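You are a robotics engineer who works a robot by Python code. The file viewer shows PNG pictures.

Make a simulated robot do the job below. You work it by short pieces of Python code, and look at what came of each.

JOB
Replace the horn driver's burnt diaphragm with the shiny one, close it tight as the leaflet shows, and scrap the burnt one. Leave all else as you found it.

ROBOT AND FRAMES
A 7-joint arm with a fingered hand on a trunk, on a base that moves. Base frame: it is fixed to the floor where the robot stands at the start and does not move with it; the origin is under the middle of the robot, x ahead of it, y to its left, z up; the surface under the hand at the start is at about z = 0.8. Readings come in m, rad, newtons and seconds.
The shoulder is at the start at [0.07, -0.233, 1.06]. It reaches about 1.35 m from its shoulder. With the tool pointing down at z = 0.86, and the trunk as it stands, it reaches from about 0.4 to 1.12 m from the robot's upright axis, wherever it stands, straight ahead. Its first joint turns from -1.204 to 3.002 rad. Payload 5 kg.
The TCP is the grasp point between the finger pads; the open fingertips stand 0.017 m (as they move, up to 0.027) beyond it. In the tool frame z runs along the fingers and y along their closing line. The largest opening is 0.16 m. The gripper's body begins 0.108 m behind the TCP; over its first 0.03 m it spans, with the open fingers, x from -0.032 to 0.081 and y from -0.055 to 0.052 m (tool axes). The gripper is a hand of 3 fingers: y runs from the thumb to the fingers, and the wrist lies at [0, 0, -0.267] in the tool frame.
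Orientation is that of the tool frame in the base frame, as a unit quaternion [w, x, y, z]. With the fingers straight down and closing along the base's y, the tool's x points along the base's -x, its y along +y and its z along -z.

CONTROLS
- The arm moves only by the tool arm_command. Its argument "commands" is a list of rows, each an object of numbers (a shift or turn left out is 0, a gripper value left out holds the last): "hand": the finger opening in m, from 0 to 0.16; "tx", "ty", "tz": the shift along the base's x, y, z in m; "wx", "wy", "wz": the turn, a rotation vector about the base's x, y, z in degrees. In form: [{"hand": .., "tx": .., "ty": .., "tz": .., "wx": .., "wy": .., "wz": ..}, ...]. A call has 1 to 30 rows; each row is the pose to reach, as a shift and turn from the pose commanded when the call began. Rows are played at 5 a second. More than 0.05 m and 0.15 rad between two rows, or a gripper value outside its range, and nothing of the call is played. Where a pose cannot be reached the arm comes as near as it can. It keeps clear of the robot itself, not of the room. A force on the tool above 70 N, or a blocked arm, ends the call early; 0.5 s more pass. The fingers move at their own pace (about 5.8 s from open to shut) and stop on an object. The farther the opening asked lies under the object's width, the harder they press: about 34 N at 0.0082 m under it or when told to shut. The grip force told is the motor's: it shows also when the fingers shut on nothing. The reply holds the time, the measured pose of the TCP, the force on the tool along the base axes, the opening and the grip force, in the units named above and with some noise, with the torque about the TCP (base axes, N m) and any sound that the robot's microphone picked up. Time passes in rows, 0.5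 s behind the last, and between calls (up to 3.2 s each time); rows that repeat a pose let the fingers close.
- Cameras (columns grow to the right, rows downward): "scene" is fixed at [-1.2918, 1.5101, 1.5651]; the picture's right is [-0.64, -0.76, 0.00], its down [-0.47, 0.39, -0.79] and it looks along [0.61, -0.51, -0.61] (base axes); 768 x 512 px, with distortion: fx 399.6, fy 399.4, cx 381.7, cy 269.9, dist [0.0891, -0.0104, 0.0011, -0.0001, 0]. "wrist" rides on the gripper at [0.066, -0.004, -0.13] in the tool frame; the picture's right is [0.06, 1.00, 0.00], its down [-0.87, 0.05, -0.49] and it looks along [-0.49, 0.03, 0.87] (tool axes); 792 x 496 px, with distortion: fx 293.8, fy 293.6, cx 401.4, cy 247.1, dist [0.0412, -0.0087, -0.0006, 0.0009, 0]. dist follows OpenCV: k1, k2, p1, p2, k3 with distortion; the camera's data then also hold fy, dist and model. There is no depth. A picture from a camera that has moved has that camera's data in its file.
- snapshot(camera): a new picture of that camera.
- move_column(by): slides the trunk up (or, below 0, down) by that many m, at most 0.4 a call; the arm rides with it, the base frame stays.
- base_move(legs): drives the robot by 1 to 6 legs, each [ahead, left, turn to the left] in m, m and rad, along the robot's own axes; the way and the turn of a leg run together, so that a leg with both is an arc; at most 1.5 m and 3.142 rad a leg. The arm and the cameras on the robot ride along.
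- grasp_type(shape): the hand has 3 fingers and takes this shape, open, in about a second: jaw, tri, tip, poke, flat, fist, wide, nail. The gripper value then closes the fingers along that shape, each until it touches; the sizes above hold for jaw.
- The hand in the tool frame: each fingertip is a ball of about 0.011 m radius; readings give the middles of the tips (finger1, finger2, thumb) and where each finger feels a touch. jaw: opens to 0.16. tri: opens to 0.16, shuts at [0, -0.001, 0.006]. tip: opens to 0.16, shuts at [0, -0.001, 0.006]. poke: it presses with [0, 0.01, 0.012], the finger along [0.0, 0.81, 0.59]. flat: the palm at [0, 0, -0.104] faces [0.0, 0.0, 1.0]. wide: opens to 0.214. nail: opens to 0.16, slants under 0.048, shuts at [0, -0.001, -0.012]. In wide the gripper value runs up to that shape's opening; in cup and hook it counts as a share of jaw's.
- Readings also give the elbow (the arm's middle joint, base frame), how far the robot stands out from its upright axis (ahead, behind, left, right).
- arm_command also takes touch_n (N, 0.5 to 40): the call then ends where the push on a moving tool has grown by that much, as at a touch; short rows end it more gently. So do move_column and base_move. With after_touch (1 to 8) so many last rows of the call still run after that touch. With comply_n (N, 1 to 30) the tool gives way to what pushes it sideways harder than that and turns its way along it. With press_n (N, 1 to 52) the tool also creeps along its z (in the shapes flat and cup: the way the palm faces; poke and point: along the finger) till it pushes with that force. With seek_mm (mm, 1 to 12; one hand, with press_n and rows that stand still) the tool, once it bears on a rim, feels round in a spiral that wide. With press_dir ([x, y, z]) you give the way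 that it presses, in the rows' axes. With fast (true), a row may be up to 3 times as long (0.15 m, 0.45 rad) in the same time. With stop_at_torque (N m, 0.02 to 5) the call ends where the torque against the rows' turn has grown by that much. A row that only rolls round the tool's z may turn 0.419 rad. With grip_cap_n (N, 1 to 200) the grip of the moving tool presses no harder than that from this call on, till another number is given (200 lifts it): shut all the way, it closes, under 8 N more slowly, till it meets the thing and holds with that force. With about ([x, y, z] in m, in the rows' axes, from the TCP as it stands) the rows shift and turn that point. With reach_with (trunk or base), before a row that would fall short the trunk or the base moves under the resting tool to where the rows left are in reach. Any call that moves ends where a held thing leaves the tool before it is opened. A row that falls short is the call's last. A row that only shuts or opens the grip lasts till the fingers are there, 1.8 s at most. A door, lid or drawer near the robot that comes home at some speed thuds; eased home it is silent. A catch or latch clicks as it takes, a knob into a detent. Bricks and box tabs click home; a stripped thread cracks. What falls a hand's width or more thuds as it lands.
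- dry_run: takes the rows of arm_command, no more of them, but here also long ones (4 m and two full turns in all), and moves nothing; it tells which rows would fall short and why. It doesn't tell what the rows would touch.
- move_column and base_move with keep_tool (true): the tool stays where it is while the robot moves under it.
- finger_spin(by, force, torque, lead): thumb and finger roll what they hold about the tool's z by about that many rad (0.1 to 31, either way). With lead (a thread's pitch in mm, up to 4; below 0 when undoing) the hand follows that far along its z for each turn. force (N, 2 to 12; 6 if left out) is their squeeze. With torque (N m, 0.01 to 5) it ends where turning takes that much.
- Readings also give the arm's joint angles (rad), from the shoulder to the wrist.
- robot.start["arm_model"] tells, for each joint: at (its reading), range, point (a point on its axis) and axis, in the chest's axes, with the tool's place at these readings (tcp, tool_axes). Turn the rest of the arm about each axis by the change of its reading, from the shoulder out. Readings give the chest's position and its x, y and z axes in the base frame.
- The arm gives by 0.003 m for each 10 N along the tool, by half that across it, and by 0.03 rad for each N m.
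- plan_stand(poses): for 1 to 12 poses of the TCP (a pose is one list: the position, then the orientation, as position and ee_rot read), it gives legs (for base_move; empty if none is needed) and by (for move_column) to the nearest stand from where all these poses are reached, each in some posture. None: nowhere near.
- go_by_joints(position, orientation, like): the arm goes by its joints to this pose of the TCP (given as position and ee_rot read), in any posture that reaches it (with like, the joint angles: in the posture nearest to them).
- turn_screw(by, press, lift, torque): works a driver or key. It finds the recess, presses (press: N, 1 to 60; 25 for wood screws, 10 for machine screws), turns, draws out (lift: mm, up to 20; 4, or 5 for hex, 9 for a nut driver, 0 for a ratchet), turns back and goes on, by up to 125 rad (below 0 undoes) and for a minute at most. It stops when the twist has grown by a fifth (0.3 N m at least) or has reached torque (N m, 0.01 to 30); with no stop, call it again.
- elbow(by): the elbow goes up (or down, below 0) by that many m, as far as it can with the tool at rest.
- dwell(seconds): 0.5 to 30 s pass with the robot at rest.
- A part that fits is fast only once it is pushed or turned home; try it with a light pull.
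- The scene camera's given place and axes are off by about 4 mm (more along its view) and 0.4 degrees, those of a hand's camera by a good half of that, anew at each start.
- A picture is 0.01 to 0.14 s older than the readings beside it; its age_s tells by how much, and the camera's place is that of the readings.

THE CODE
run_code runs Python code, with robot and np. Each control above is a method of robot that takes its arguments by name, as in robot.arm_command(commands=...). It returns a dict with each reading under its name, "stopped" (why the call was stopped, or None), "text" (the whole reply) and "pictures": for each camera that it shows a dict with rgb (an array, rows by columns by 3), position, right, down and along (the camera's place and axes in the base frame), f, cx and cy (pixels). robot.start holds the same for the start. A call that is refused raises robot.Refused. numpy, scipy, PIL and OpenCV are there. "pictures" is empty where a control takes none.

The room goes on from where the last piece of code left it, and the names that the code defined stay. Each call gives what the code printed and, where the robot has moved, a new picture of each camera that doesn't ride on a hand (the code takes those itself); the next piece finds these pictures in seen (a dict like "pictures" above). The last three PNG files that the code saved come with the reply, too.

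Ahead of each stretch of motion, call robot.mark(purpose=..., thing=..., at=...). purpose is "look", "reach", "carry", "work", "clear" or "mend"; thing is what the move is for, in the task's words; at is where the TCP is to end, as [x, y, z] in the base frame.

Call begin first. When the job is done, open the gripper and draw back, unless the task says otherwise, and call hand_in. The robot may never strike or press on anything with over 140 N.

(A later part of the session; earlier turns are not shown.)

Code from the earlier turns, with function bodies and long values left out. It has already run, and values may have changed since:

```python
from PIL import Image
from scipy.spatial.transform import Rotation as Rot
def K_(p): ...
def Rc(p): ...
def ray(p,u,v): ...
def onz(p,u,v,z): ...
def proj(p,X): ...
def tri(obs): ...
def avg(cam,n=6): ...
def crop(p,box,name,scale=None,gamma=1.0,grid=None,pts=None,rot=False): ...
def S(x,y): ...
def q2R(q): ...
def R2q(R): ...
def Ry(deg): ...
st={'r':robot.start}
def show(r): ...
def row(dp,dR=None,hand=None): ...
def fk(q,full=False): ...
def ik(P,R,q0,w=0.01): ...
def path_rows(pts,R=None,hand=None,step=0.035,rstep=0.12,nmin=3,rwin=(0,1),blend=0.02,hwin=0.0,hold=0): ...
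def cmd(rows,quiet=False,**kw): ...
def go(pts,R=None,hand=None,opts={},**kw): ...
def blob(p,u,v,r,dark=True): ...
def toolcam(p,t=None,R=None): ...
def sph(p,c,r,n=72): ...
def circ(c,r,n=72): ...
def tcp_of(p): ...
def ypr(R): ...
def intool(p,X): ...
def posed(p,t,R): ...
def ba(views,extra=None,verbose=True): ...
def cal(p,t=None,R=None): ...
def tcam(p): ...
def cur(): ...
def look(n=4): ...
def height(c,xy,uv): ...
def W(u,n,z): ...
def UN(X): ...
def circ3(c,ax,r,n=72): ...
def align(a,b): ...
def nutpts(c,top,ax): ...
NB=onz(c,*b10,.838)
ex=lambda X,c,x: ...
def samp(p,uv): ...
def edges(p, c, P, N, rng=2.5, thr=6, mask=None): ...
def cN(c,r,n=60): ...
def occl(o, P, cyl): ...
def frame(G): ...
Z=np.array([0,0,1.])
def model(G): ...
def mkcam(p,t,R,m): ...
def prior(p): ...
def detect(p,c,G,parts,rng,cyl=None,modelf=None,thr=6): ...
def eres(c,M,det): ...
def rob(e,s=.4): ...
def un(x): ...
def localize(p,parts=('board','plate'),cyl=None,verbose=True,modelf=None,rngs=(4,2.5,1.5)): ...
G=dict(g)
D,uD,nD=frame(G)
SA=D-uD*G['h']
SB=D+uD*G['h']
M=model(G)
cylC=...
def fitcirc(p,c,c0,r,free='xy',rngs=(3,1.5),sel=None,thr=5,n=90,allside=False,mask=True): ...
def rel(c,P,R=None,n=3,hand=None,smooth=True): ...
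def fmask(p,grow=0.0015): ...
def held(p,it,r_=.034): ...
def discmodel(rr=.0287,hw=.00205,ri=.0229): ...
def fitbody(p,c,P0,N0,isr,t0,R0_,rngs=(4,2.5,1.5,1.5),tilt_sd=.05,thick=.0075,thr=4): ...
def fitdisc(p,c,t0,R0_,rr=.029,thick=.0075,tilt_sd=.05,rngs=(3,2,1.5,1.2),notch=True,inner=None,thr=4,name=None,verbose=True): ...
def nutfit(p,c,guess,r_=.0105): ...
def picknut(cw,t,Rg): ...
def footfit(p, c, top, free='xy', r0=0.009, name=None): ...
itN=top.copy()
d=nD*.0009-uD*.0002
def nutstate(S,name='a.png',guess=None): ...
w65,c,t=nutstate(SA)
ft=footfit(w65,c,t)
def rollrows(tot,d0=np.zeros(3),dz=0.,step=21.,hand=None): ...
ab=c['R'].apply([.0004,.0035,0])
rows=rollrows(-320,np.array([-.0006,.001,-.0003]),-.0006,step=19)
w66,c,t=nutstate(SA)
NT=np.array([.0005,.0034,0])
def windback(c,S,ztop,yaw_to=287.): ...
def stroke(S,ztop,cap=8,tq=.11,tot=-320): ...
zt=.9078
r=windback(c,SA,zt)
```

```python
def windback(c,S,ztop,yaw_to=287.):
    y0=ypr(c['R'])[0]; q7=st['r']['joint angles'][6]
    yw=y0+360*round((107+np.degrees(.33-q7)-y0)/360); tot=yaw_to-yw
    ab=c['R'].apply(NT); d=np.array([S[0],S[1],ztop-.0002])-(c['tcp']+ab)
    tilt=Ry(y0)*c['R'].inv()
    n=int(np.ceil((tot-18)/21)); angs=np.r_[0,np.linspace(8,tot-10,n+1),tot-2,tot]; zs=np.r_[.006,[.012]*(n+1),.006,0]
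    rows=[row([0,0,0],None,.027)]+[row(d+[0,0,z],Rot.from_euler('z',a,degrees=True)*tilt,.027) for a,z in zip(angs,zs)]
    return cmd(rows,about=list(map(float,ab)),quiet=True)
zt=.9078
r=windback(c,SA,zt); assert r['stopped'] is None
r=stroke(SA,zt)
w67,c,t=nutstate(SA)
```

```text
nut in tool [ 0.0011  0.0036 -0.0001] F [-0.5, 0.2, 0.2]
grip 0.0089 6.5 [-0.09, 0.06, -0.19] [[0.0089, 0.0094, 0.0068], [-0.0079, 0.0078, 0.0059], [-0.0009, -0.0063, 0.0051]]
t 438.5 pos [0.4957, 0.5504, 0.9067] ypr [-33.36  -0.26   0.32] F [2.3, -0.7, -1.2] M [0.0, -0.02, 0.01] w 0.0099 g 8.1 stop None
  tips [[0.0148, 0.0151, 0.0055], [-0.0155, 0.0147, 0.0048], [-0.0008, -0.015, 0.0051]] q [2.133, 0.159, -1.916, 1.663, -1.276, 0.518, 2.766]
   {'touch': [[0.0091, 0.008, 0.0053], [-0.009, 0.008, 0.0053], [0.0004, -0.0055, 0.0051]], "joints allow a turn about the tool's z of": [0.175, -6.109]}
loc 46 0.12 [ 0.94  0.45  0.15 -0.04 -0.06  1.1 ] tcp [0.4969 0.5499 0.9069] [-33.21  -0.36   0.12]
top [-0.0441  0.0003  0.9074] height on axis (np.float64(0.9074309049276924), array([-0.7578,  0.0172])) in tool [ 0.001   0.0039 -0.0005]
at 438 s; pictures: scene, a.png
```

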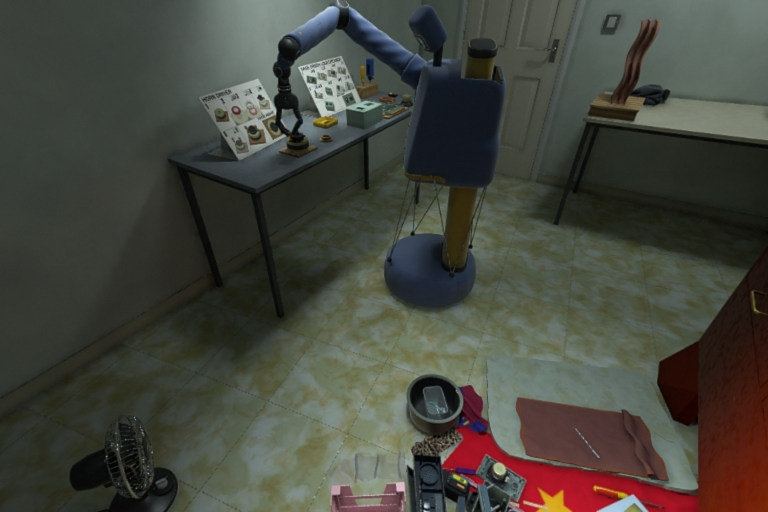

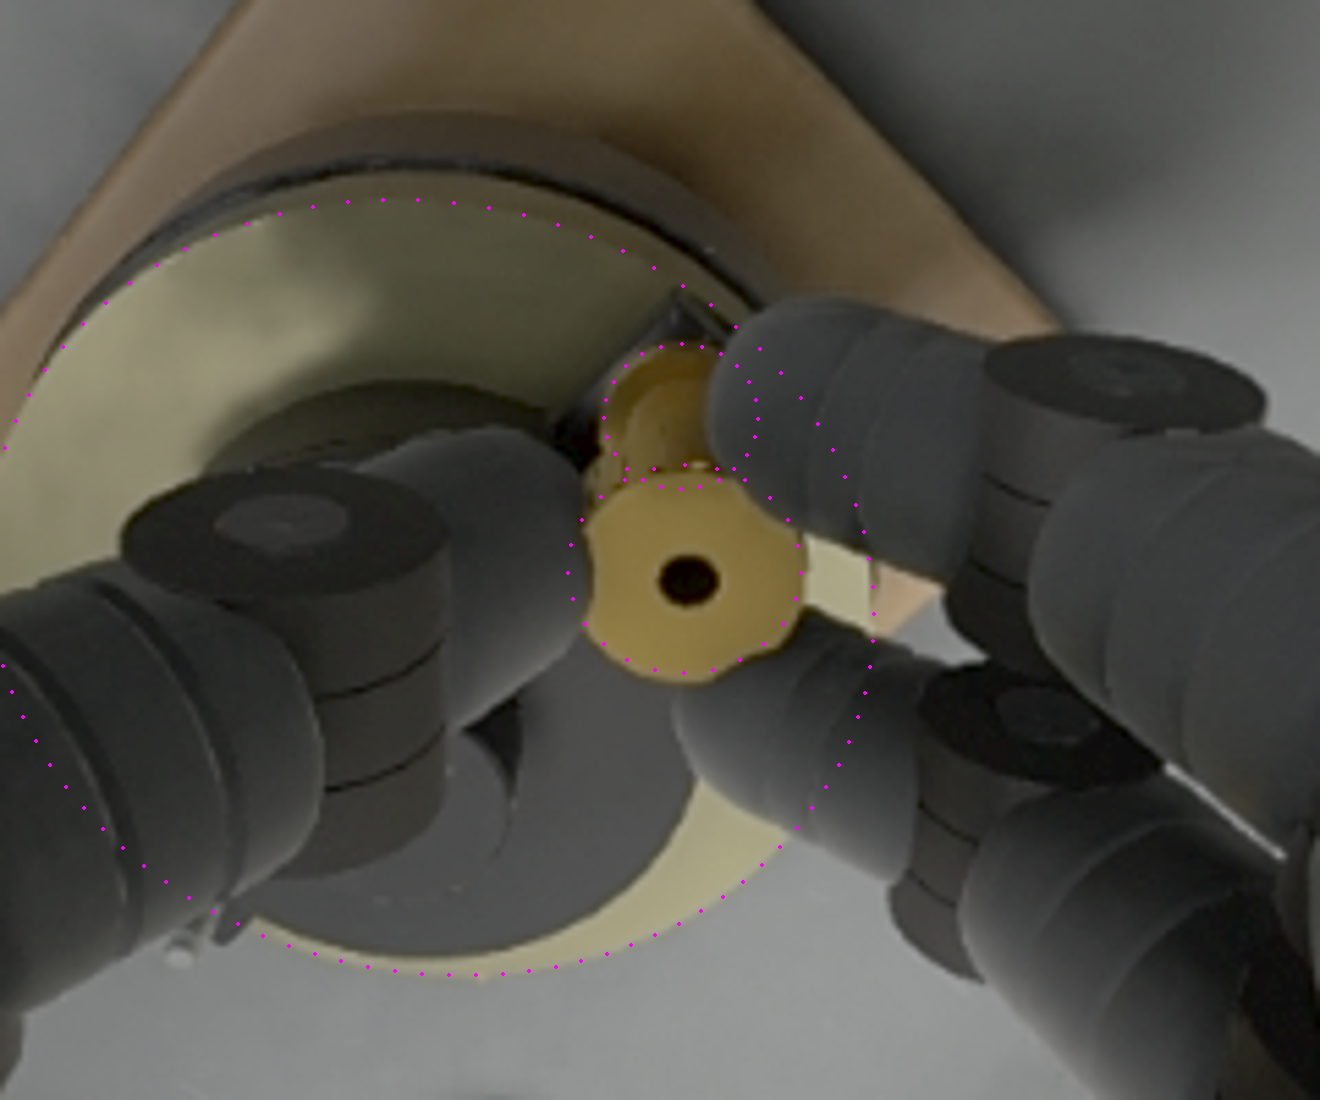

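```python
NT=np.array([.0007,.0036,0])
for zt in (.9071,.9064):
    r=windback(c,SA,zt); assert r['stopped'] is None
    r=stroke(SA,zt)
    w68,c,t=nutstate(SA)
    if r['stopped']: break
print(r['text'])
```

```text
nut in tool [0.     0.0041 0.0002] F [0.4, 0.2, 0.7]
grip 0.0098 5.6 None [[0.0089, 0.0086, 0.0067], [-0.0075, 0.0076, 0.0058], [-0.0011, -0.0055, 0.0057]]
t 450.0 pos [0.4979, 0.5503, 0.9068] ypr [-32.88   0.1    0.33] F [0.4, 0.6, 0.4] M [-0.01, 0.0, 0.03] w 0.0099 g 5.6 stop None
  tips [[0.015, 0.0157, 0.0059], [-0.015, 0.0147, 0.0064], [-0.0006, -0.0161, 0.0038]] q [2.162, 0.155, -1.957, 1.672, -1.223, 0.545, 2.773]
   {'touch': [[0.009, 0.0081, 0.0057], [-0.0091, 0.0077, 0.0057], [-0.0004, -0.0058, 0.0041]], "joints allow a turn about the tool's z of": [0.175, -6.109]}
loc 50 0.22 [ 0.17  0.44 -0.43  0.37  1.04  1.29] tcp [0.497  0.55   0.9066] [-32.83   0.11   0.06]
top [-0.0444  0.0001  0.9071] height on axis (np.float64(0.9064803376698418), array([-0.7977,  0.0162])) in tool [ 0.0014  0.0037 -0.0005]
nut in tool [ 0.0004  0.0037 -0.0002] F [-1.0, 0.2, 0.4]
grip 0.0088 6.2 [0.08, -0.06, 0.16] [[0.0091, 0.0096, 0.0066], [-0.009, 0.0079, 0.0061], [-0.0001, -0.0062, 0.0058]]
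t 461.0 pos [0.497, 0.55, 0.9047] ypr [-32.88  -0.15   0.28] F [1.2, -1.9, -0.4] M [-0.01, -0.04, 0.04] w 0.0087 g 7.9 stop None
  tips [[0.015, 0.0153, 0.0067], [-0.0151, 0.0144, 0.0062], [0.0002, -0.0162, 0.0046]] q [2.136, 0.161, -1.922, 1.665, -1.265, 0.522, 2.765]
   {'touch': [[0.009, 0.0092, 0.0059], [-0.0087, 0.0084, 0.0059], [0.0, -0.0061, 0.0047]], "joints allow a turn about the tool's z of": [0.175, -6.109]}
loc 52 0.21 [0.6  0.15 0.33 0.04 0.96 1.28] tcp [0.4967 0.5498 0.9057] [-32.98  -0.1    0.09]
top [-0.0441 -0.0001  0.9062] height on axis (np.float64(0.9056762411638123), array([-0.0919,  0.0023])) in tool [ 0.0011  0.0037 -0.0005]
t: 461.0
position: [0.497, 0.55, 0.9047]
ee_rot: [0.002, 0.283, 0.959, 0.002]
force: [1.2, -1.9, -0.4]
moment: [-0.01, -0.04, 0.04]
width: 0.0087
grip_force: 7.9
shape: tip
fingertips: [[0.015, 0.0153, 0.0067], [-0.0151, 0.0144, 0.0062], [0.0002, -0.0162, 0.0046]]
touch: [[0.009, 0.0092, 0.0059], [-0.0087, 0.0084, 0.0059], [0.0, -0.0061, 0.0047]]
joint angles: [2.136, 0.161, -1.922, 1.665, -1.265, 0.522, 2.765]
elbow: [0.6045, 0.1329, 1.3492]
joints allow a turn about the tool's z of: [0.175, -6.109]
trunk travel left (down, up): [-0.449, 0.491]
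robot x, y, heading: [-0.0003, -0.0019, 0.697]
stands out: [0.806, 0.28, 0.28, 0.371]
chest position: [0.0063, 0.0013, 1.0583]
chest axes: [[0.7646, 0.6445, -0.0049], [-0.6445, 0.7646, 0.002], [0.005, 0.0016, 1.0]]
at 461 s; pictures: scene, a.png
```

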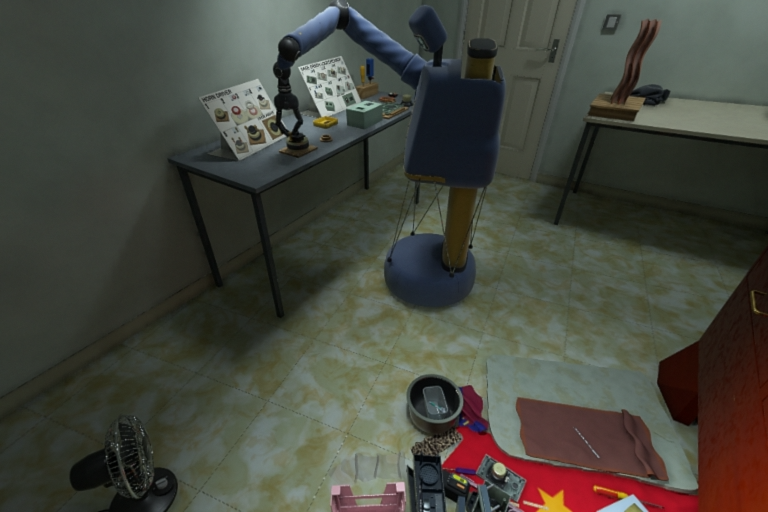

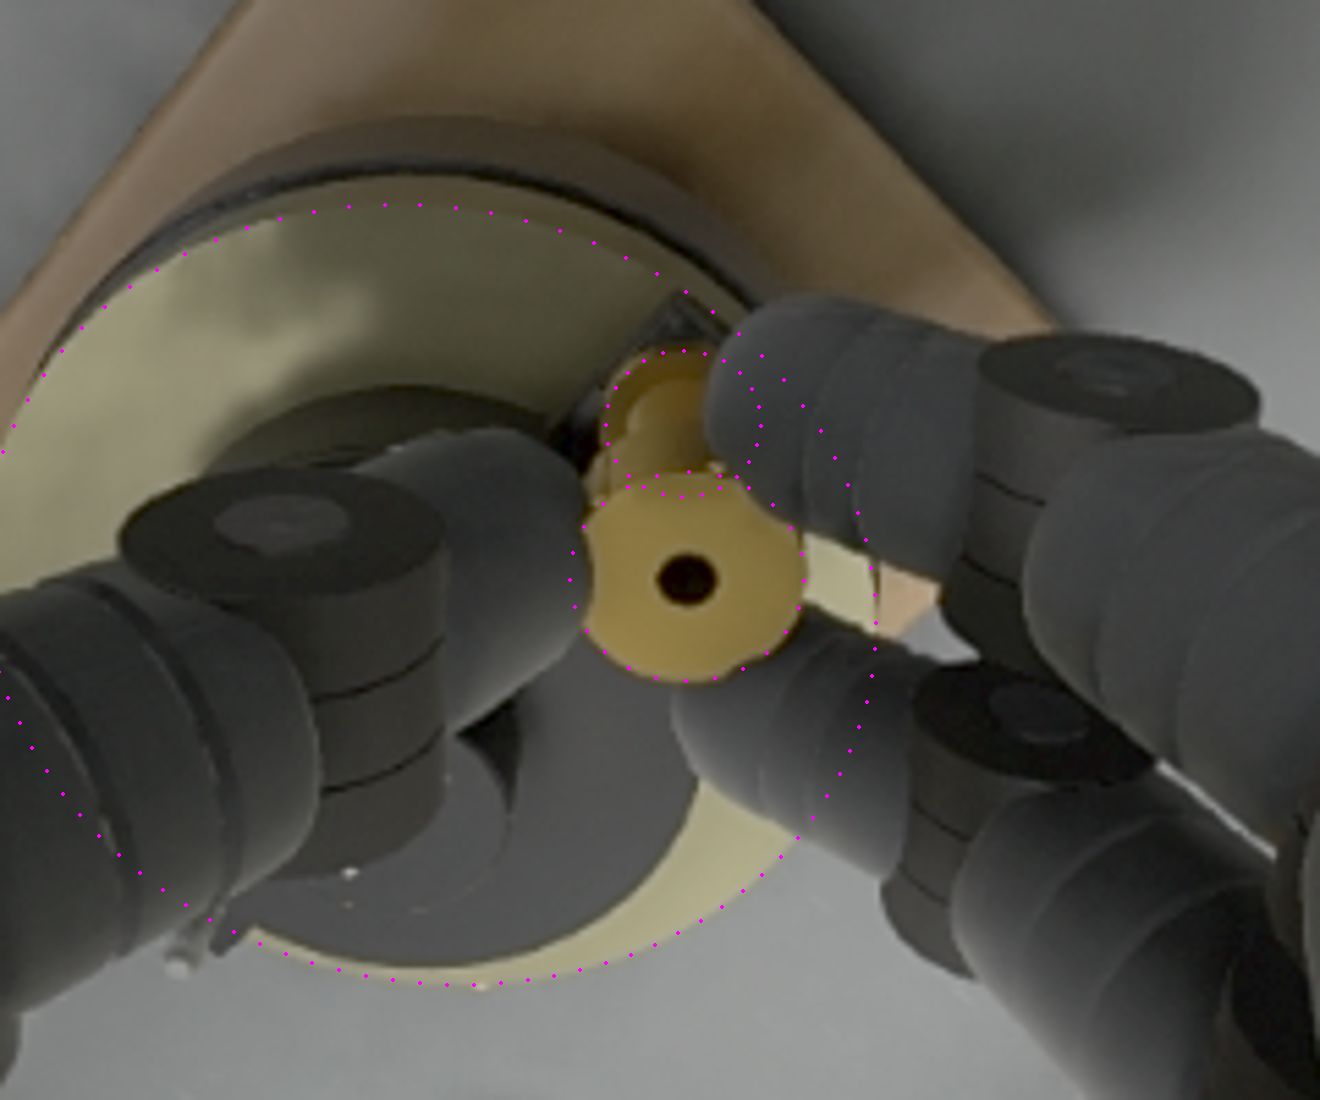

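```python
def stroke(S,ztop,cap=8,tq=.11,tot=-320,step=19):
    p=look(3); c=cal(p); b,t=nutfit(p,c,np.array([S[0],S[1],ztop])); it=c['R'].inv().apply(t-c['tcp']); print('nut in tool',it,'F',st['r']['force'],ypr(c['R']))
    assert np.linalg.norm(it-NT)<.003
    e=(it-NT)*[1,1,0]; d=c['R'].apply(e) if np.linalg.norm(e)>.0008 else np.zeros(3)
    r=cmd([row(d,hand=0)]*2,grip_cap_n=cap,quiet=True); print('grip',r['width'],r['grip_force'],r.get('mean force'),r.get('touch'))
    st['pre']=look(4)
    return cmd(rollrows(tot,np.zeros(3),.0008*tot/360,step=step),about=list(map(float,c['R'].apply(NT))),stop_at_torque=tq)
zt=.9062
r=windback(c,SA,zt); assert r['stopped'] is None
r=stroke(SA,zt,cap=14,tq=.13,tot=-220,step=8)
w69,c,t=nutstate(SA); print(r['text'])
```

```text
nut in tool [ 0.0005  0.0046 -0.0005] F [0.1, -0.6, 0.1] [-72.92   0.14  -0.21]
grip 0.0087 0.0 None [[0.0094, 0.0095, 0.0076], [-0.0077, 0.009, 0.0071], [-0.0007, -0.0055, 0.0048]]
t 473.6 pos [0.5024, 0.5527, 0.9033] ypr [66.9   0.35  0.09] F [0.6, -0.7, -0.2] M [-0.03, 0.0, 0.06] w 0.0074 g 13.8 stop None
  tips [[0.0149, 0.0151, 0.0057], [-0.0142, 0.0127, 0.006], [-0.0007, -0.0149, 0.005]] q [2.152, 0.15, -1.96, 1.649, -1.236, 0.55, 1.011]
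   {'touch': [[0.0093, 0.0094, 0.0056], [-0.008, 0.0093, 0.0059], [0.0009, -0.0061, 0.0056]], "joints allow a turn about the tool's z of": [1.92, -4.363]}
loc 71 0.12 [ 0.15  1.02  0.16  0.49 -1.07  0.69] tcp [0.5022 0.5532 0.905 ] [66.95  0.1  -0.08]
top [-0.044  -0.      0.9055] height on axis (np.float64(0.9058024773066738), array([-0.2138,  0.005 ])) in tool [ 0.0014  0.0041 -0.0005]
t: 473.6
position: [0.5024, 0.5527, 0.9033]
ee_rot: [-0.003, -0.551, 0.834, -0.001]
force: [0.6, -0.7, -0.2]
moment: [-0.03, 0.0, 0.06]
width: 0.0074
grip_force: 13.8
shape: tip
fingertips: [[0.0149, 0.0151, 0.0057], [-0.0142, 0.0127, 0.006], [-0.0007, -0.0149, 0.005]]
touch: [[0.0093, 0.0094, 0.0056], [-0.008, 0.0093, 0.0059], [0.0009, -0.0061, 0.0056]]
joint angles: [2.152, 0.15, -1.96, 1.649, -1.236, 0.55, 1.011]
elbow: [0.5985, 0.1361, 1.3546]
joints allow a turn about the tool's z of: [1.92, -4.363]
trunk travel left (down, up): [-0.449, 0.491]
robot x, y, heading: [-0.0003, -0.0019, 0.697]
stands out: [0.797, 0.28, 0.28, 0.366]
chest position: [0.0057, 0.0026, 1.0595]
chest axes: [[0.7646, 0.6445, -0.0049], [-0.6445, 0.7646, 0.0019], [0.005, 0.0017, 1.0]]
at 474 s; pictures: scene, a.png
```

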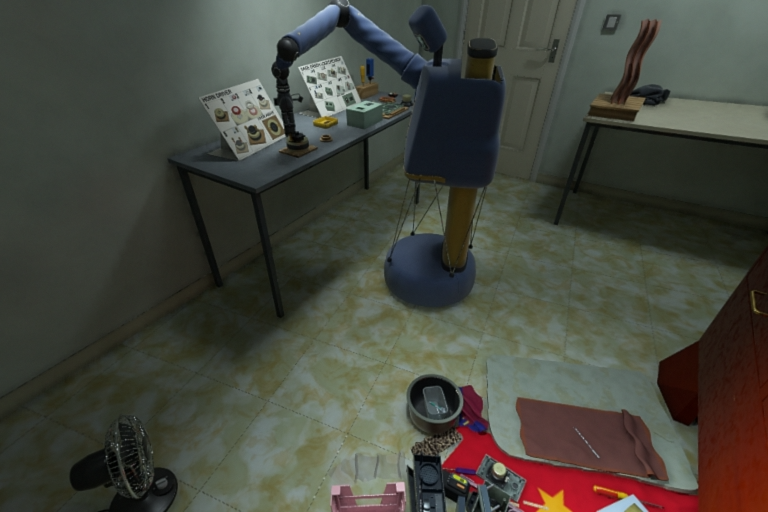

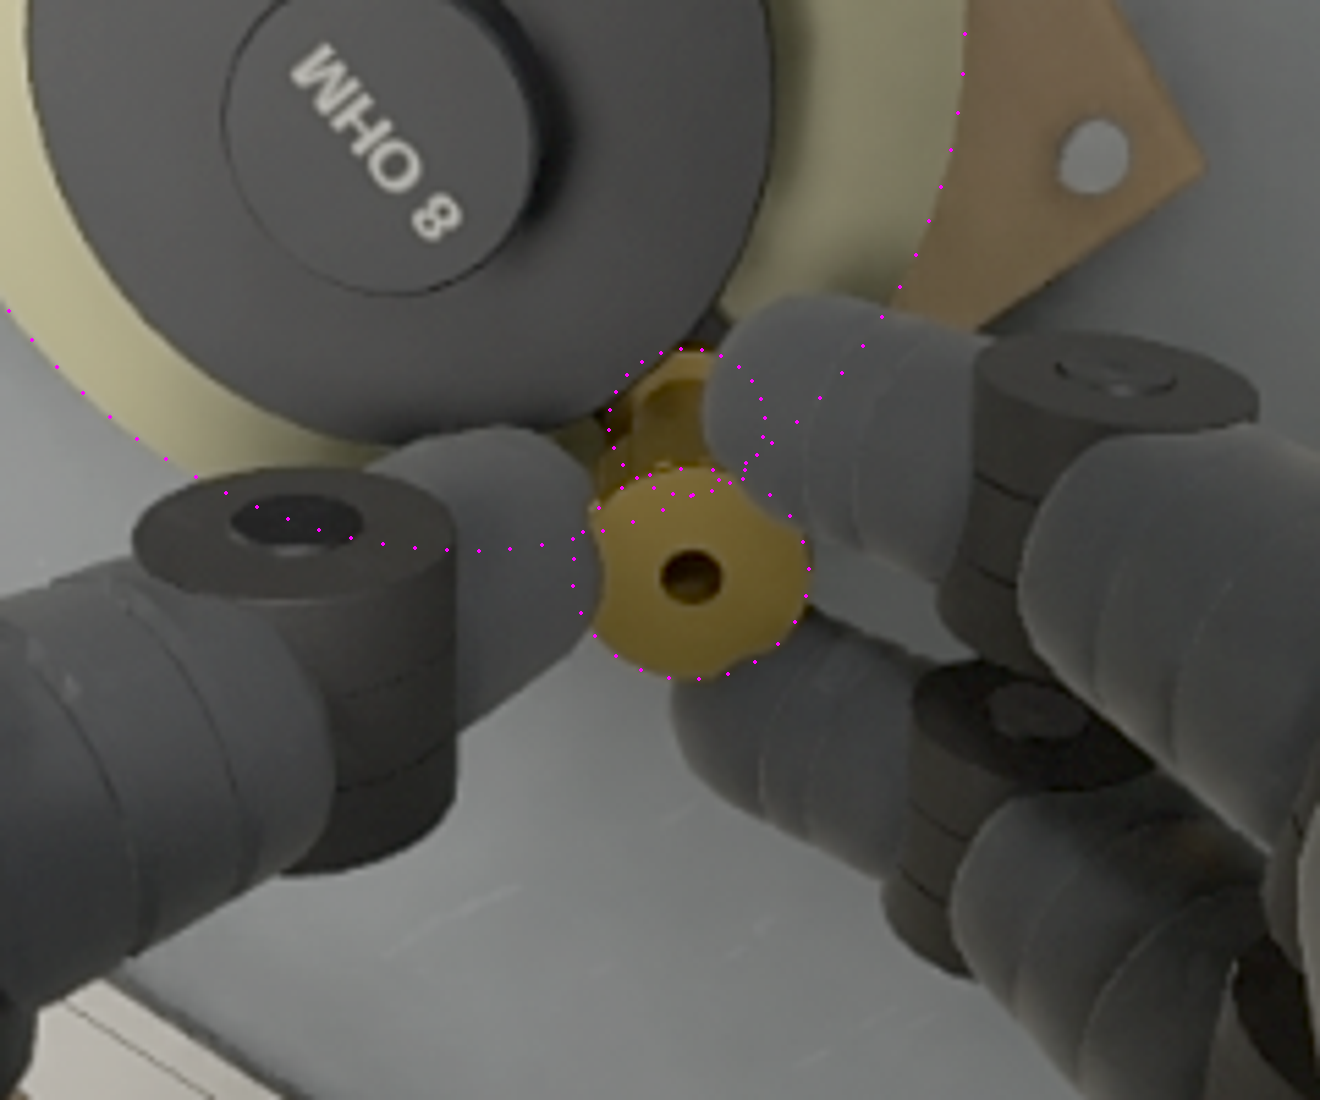

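```python
NT=np.array([.0009,.004,0])
ab=list(map(float,c['R'].apply(NT)))
rows=[row([0,0,0],hand=0)]+[dict(row([0,0,0]),wz=-5.*k) for k in range(1,10)]
r=cmd(rows,about=ab,grip_cap_n=28,stop_at_torque=.17); print(r['text'].split('chest axes')[1])
w70,c,t=nutstate(SA)
ims=[Image.fromarray((255*(p_['rgb']/255.)**.6).astype(np.uint8)).crop((375,190,435,260)).resize((480,560),Image.BICUBIC) for p_ in(st['pre'],w69,w70)]
im=Image.new('RGB',(1440,560)); [im.paste(a_,(480*i,0)) for i,a_ in enumerate(ims)]; im.save('b.png')
```

```text
t 475.8 pos [0.5009, 0.5503, 0.9042] ypr [22.37  0.22  0.04] F [0.5, -3.4, -0.3] M [0.0, 0.02, 0.15] w 0.0057 g 27.9 stop None
  tips [[0.0151, 0.0138, 0.0066], [-0.0157, 0.0088, 0.0045], [0.0004, -0.0154, 0.0041]] q [2.168, 0.152, -1.979, 1.665, -1.206, 0.557, 1.805]
   {'touch': [[0.0088, 0.0097, 0.0063], [-0.0082, 0.0076, 0.0048], [0.0022, -0.0045, 0.0043]], "joints allow a turn about the tool's z of": [1.222, -5.061]}
: [[0.7645, 0.6446, -0.0049], [-0.6446, 0.7646, 0.0021], [0.0051, 0.0015, 1.0]]
loc 54 0.19 [ 1.1   0.23 -0.32 -0.43 -0.26  1.03] tcp [0.502  0.5501 0.9045] [22.42  0.08 -0.  ]
top [-0.044   0.0007  0.905 ] height on axis (np.float64(0.9063784631922943), array([ 0.0111, -0.0004])) in tool [ 0.0018  0.0046 -0.0005]
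at 476 s; pictures: scene, a.png, b.png
```

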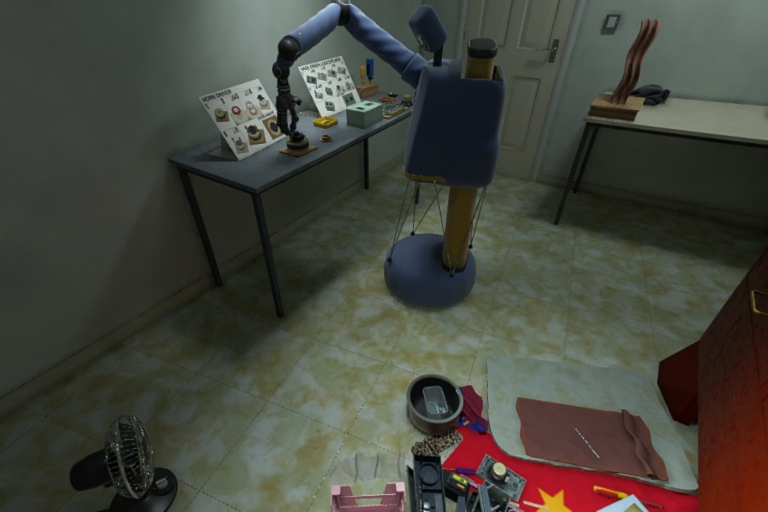

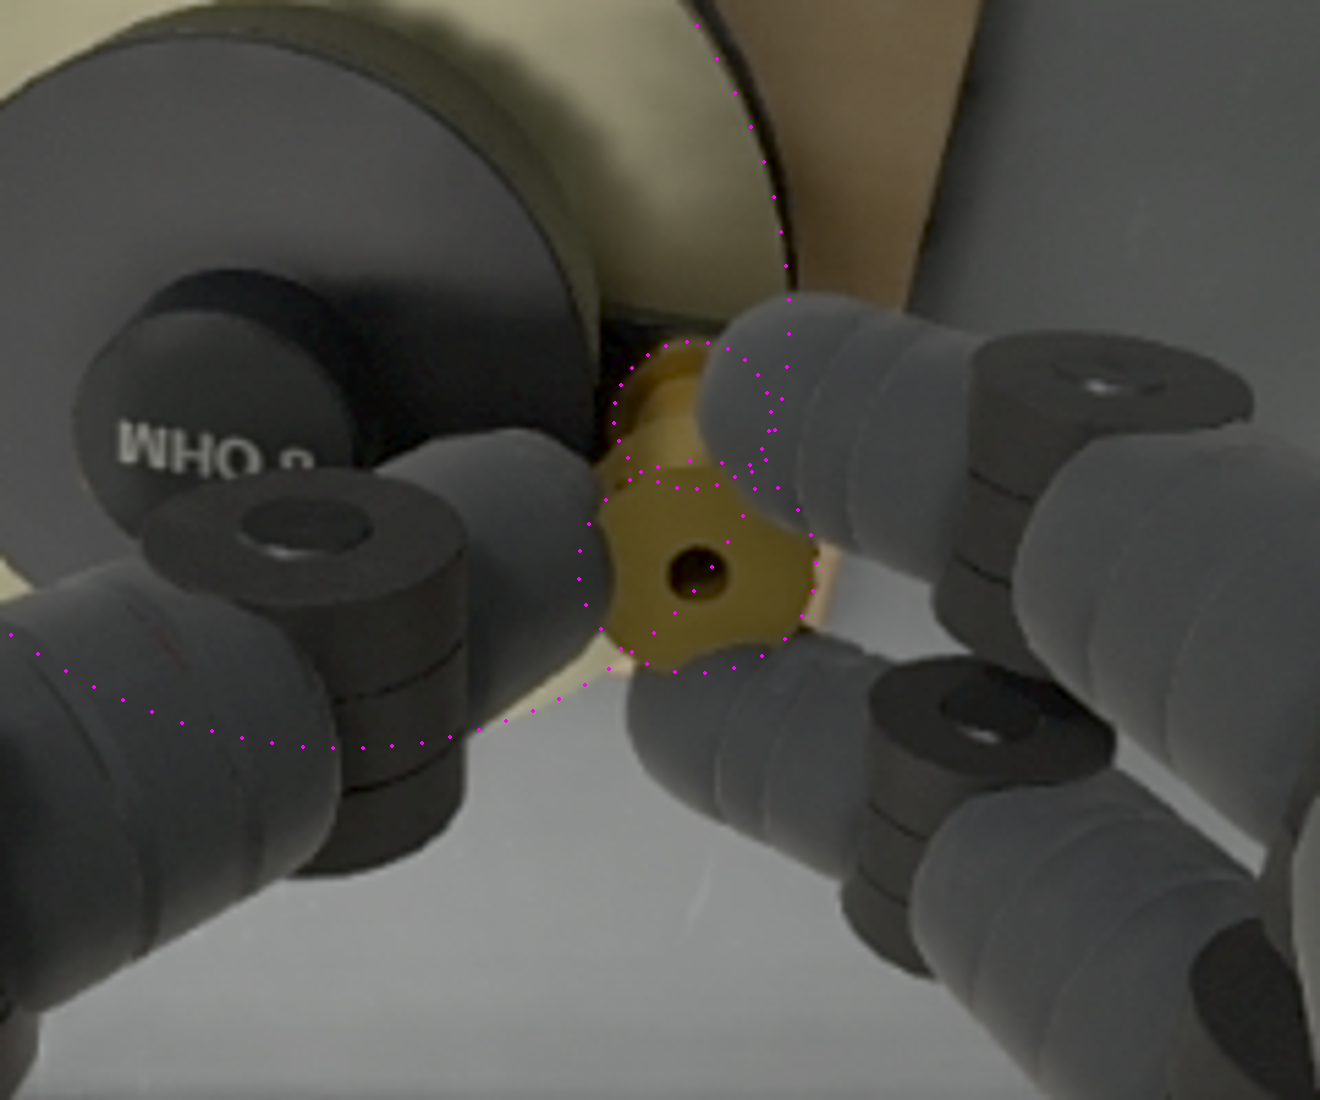

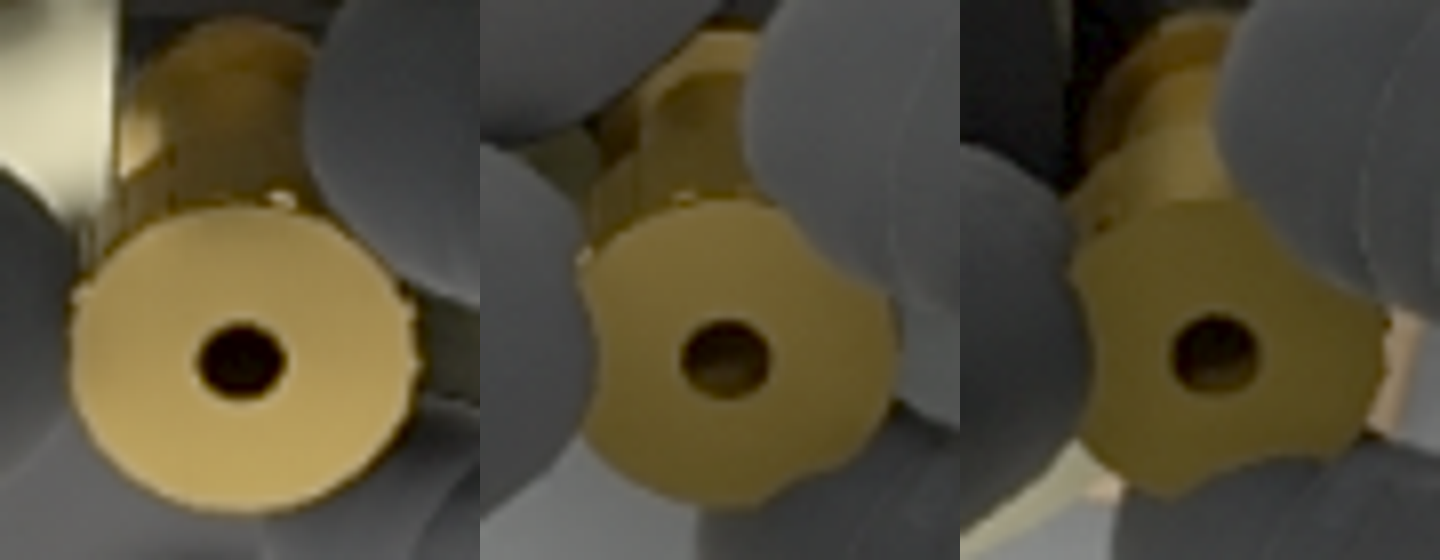

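```python
ab=list(map(float,c['R'].apply([.0012,.0045,0])))
r=cmd([dict(row([0,-.0005,0],hand=0),wz=-3.5*k) for k in (1,2)],about=ab,grip_cap_n=34,stop_at_torque=.15); print(r['text'].split('chest axes')[1])
w71=look(8)
ims=[Image.fromarray((255*(p_['rgb']/255.*1.8).clip(0,1)**.7).astype(np.uint8)).crop((380,195,435,260)).resize((660,780),Image.BICUBIC) for p_ in(w70,w71)]
im=Image.new('RGB',(1320,780)); [im.paste(a_,(660*i,0)) for i,a_ in enumerate(ims)]; im.save('b.png')
```

```text
t 476.5 pos [0.5004, 0.5498, 0.9039] ypr [15.29  0.54  0.3 ] F [1.3, -3.6, -0.2] M [0.07, 0.05, 0.24] w 0.0057 g 33.8 stop None
  tips [[0.0151, 0.0138, 0.0066], [-0.0157, 0.0088, 0.0045], [-0.0002, -0.013, 0.0051]] q [2.154, 0.159, -1.958, 1.663, -1.225, 0.548, 1.923]
   {'touch': [[0.0094, 0.009, 0.0057], [-0.0079, 0.0078, 0.0047], [0.0016, -0.0049, 0.0045]], "joints allow a turn about the tool's z of": [1.047, -5.236]}
: [[0.7645, 0.6446, -0.0048], [-0.6446, 0.7646, 0.0021], [0.005, 0.0014, 1.0]]
at 477 s; pictures: scene, b.png
```

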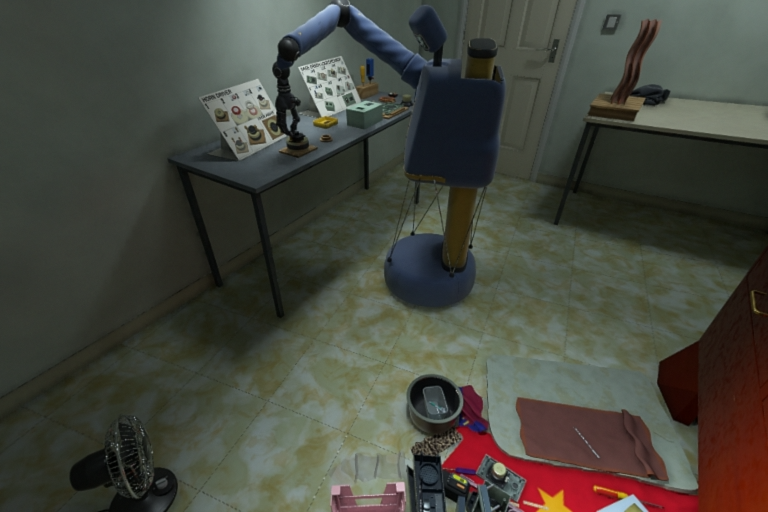

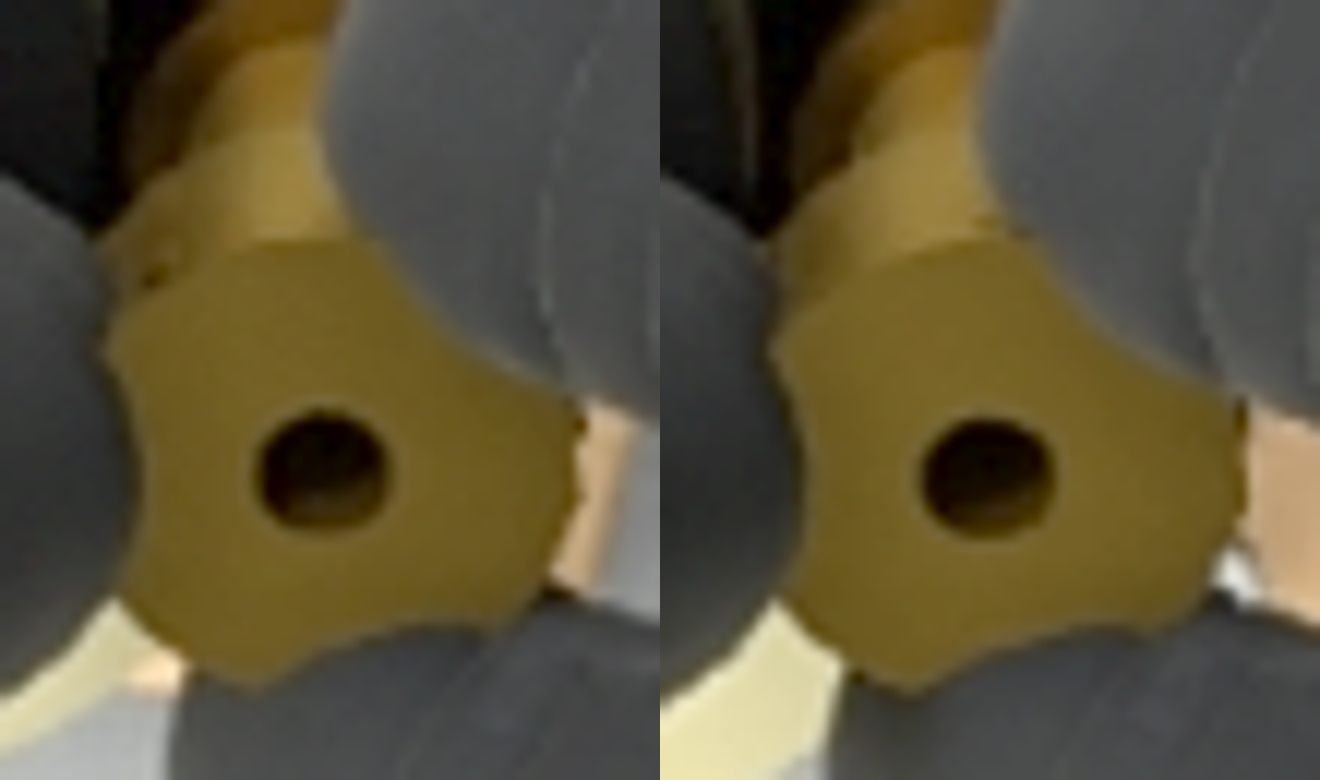

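```python
ab=list(map(float,cur()[1].apply([.0012,.0045,0])))
r=cmd([dict(row([0,-.0004,0],hand=0),wz=-4.*k) for k in (1,2,3)],about=ab,stop_at_torque=.13); print(r['text'].split('chest axes')[1])
w72=look(8)
ims=[Image.fromarray((255*(p_['rgb']/255.*1.8).clip(0,1)**.7).astype(np.uint8)).crop((380,195,435,260)).resize((660,780),Image.BICUBIC) for p_ in(w71,w72)]
im=Image.new('RGB',(1320,780)); [im.paste(a_,(660*i,0)) for i,a_ in enumerate(ims)]; im.save('b.png')
```

```text
t 477.5 pos [0.4994, 0.5495, 0.9041] ypr [3.21 0.45 0.36] F [3.0, -4.0, -0.1] M [0.04, 0.08, 0.27] w 0.0057 g 33.9 stop None
  tips [[0.0151, 0.0138, 0.0066], [-0.0157, 0.0088, 0.0045], [-0.0002, -0.013, 0.0051]] q [2.159, 0.159, -1.963, 1.67, -1.218, 0.546, 2.142]
   {'touch': [[0.0092, 0.0097, 0.0058], [-0.0081, 0.0082, 0.0052], [0.0023, -0.0054, 0.0043]], "joints allow a turn about the tool's z of": [0.873, -5.411]}
: [[0.7645, 0.6446, -0.0047], [-0.6446, 0.7645, 0.0019], [0.0048, 0.0015, 1.0]]
at 477 s; pictures: scene, b.png
```

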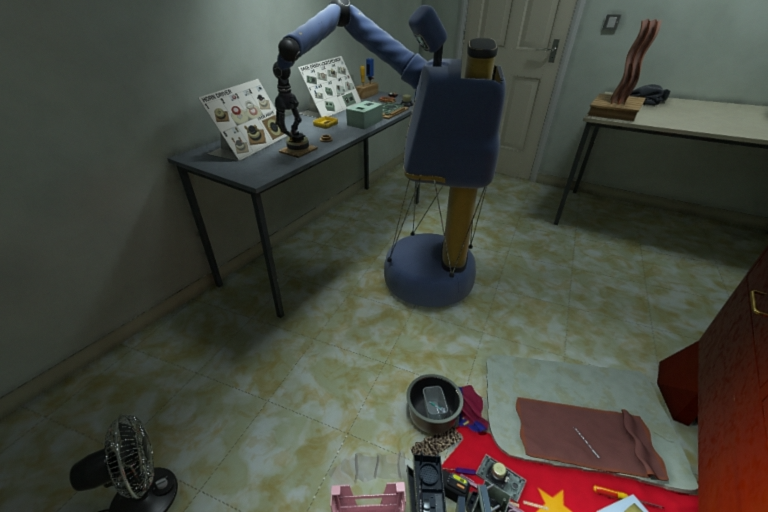

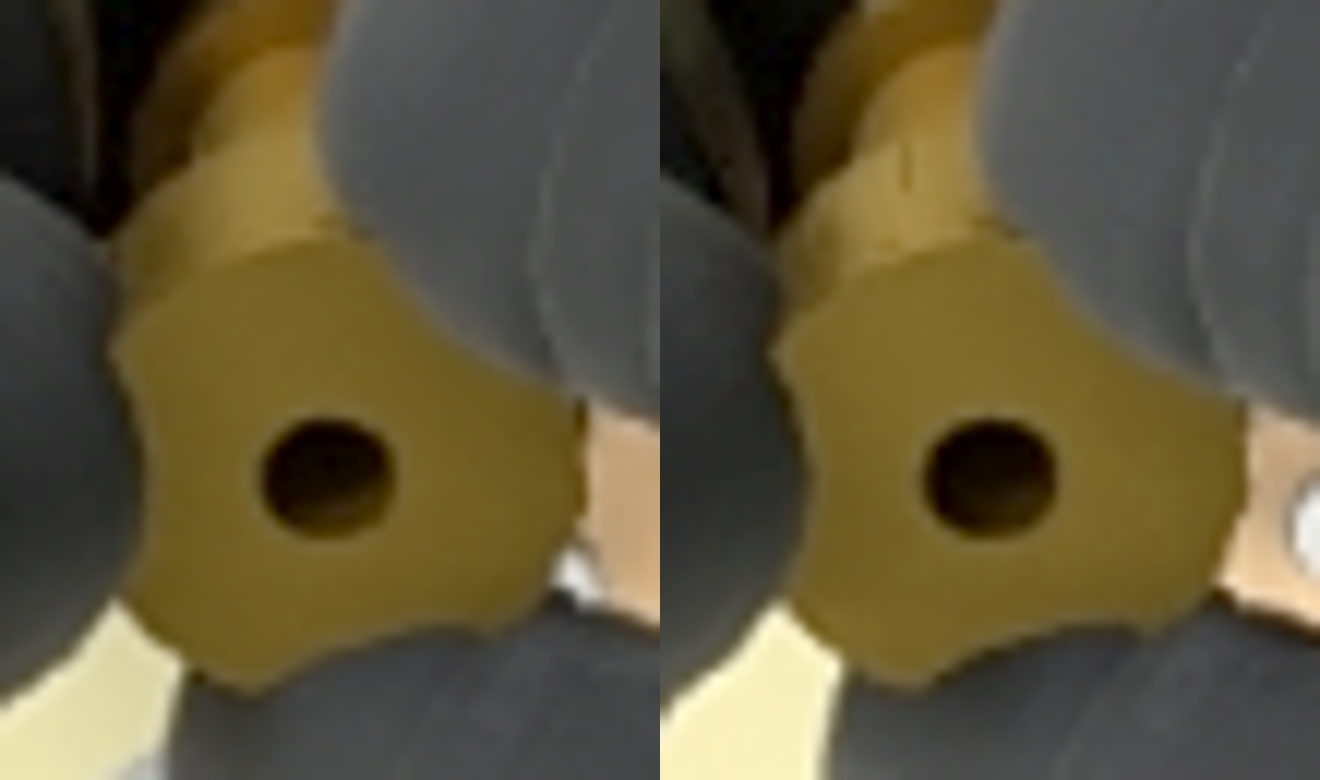

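```python
def go_turn(pts,yaw_to,hand=None,pre=[],k0=3,k1=2,blend=.025,opts={}):
    p0,Rr=cur(); y0=ypr(Rr)[0]; q7=st['r']['joint angles'][6]; yw=y0+360*round((107+np.degrees(.33-q7)-y0)/360); tot=yaw_to-yw
    m_=int(np.ceil(abs(tot)/8.2))+1; n=k0+m_+k1; w=np.r_[[0]*k0,.5,[1]*(m_-2),.5,[0]*k1]; s=np.cumsum(w)/w.sum()
    rows=path_rows(pts,None,None,step=1,nmin=n,blend=blend); assert len(rows)==n
    tv=(Ry(y0)*Rr.inv()).as_rotvec()
    rows=[row([a['tx'],a['ty'],a['tz']],Rot.from_euler('z',tot*k,degrees=True)*Rot.from_rotvec(tv*k),hand if a['tz']>.012 or k>.2 else None) for a,k in zip(rows,s)]
    return cmd(pre+rows,**opts)
robot.mark(purpose='clear',thing='left thumb nut',at=[SA[0],SA[1],0.93])
r=cmd([row([0,0,0],hand=.015)],quiet=True); print(r['force'],r['moment'],r.get('touch'))
robot.mark(purpose='reach',thing='right thumb nut',at=[NB[0],NB[1],0.838])
p0,Rr=cur(); Rg=Ry(150); g=NB-Rg.apply([0,.0028,0])
r=go_turn([[p0[0],p0[1],.945],[g[0],g[1],.94],[g[0],g[1],.858]],150,hand=.036,k0=5,blend=.02)
w73=look(4); cw=cal(w73); b,t=nutfit(w73,cw,NB); print(b,t)
v=fitcirc(w73,cw,t,.0105,'xyz',rngs=(2,1.5),n=60)
crop(w73,(150,130,650,490),'a.png',gamma=0.6,pts=nutpts(cw,t,[0,0,-1]))
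```

```text
[1.2, 0.1, -0.4] [0.03, 0.01, -0.01] [None, [-0.0076, 0.0096, 0.005], [-0.0037, -0.0231, 0.0094]]
t 484.6 pos [0.6386, 0.429, 0.8564] ypr [150.2   -0.36  -0.02] F [0.3, 0.8, -0.2] M [-0.02, 0.0, 0.0] w 0.0352 g 0.0 stop None
  tips [[0.0151, 0.0287, 0.0057], [-0.0145, 0.0281, 0.007], [0.0004, -0.0296, 0.004]] q [2.222, 0.375, -2.201, 1.798, -1.079, 0.501, -0.565]
   {"joints allow a turn about the tool's z of": [3.665, -2.443]}
(np.float64(399.97811652620015), np.float64(221.876496885306)) [0.6359 0.4286 0.838 ]
fit 50 0.06 [0.6369 0.4281 0.8393 0.0105]
at 485 s; pictures: scene, a.png
```

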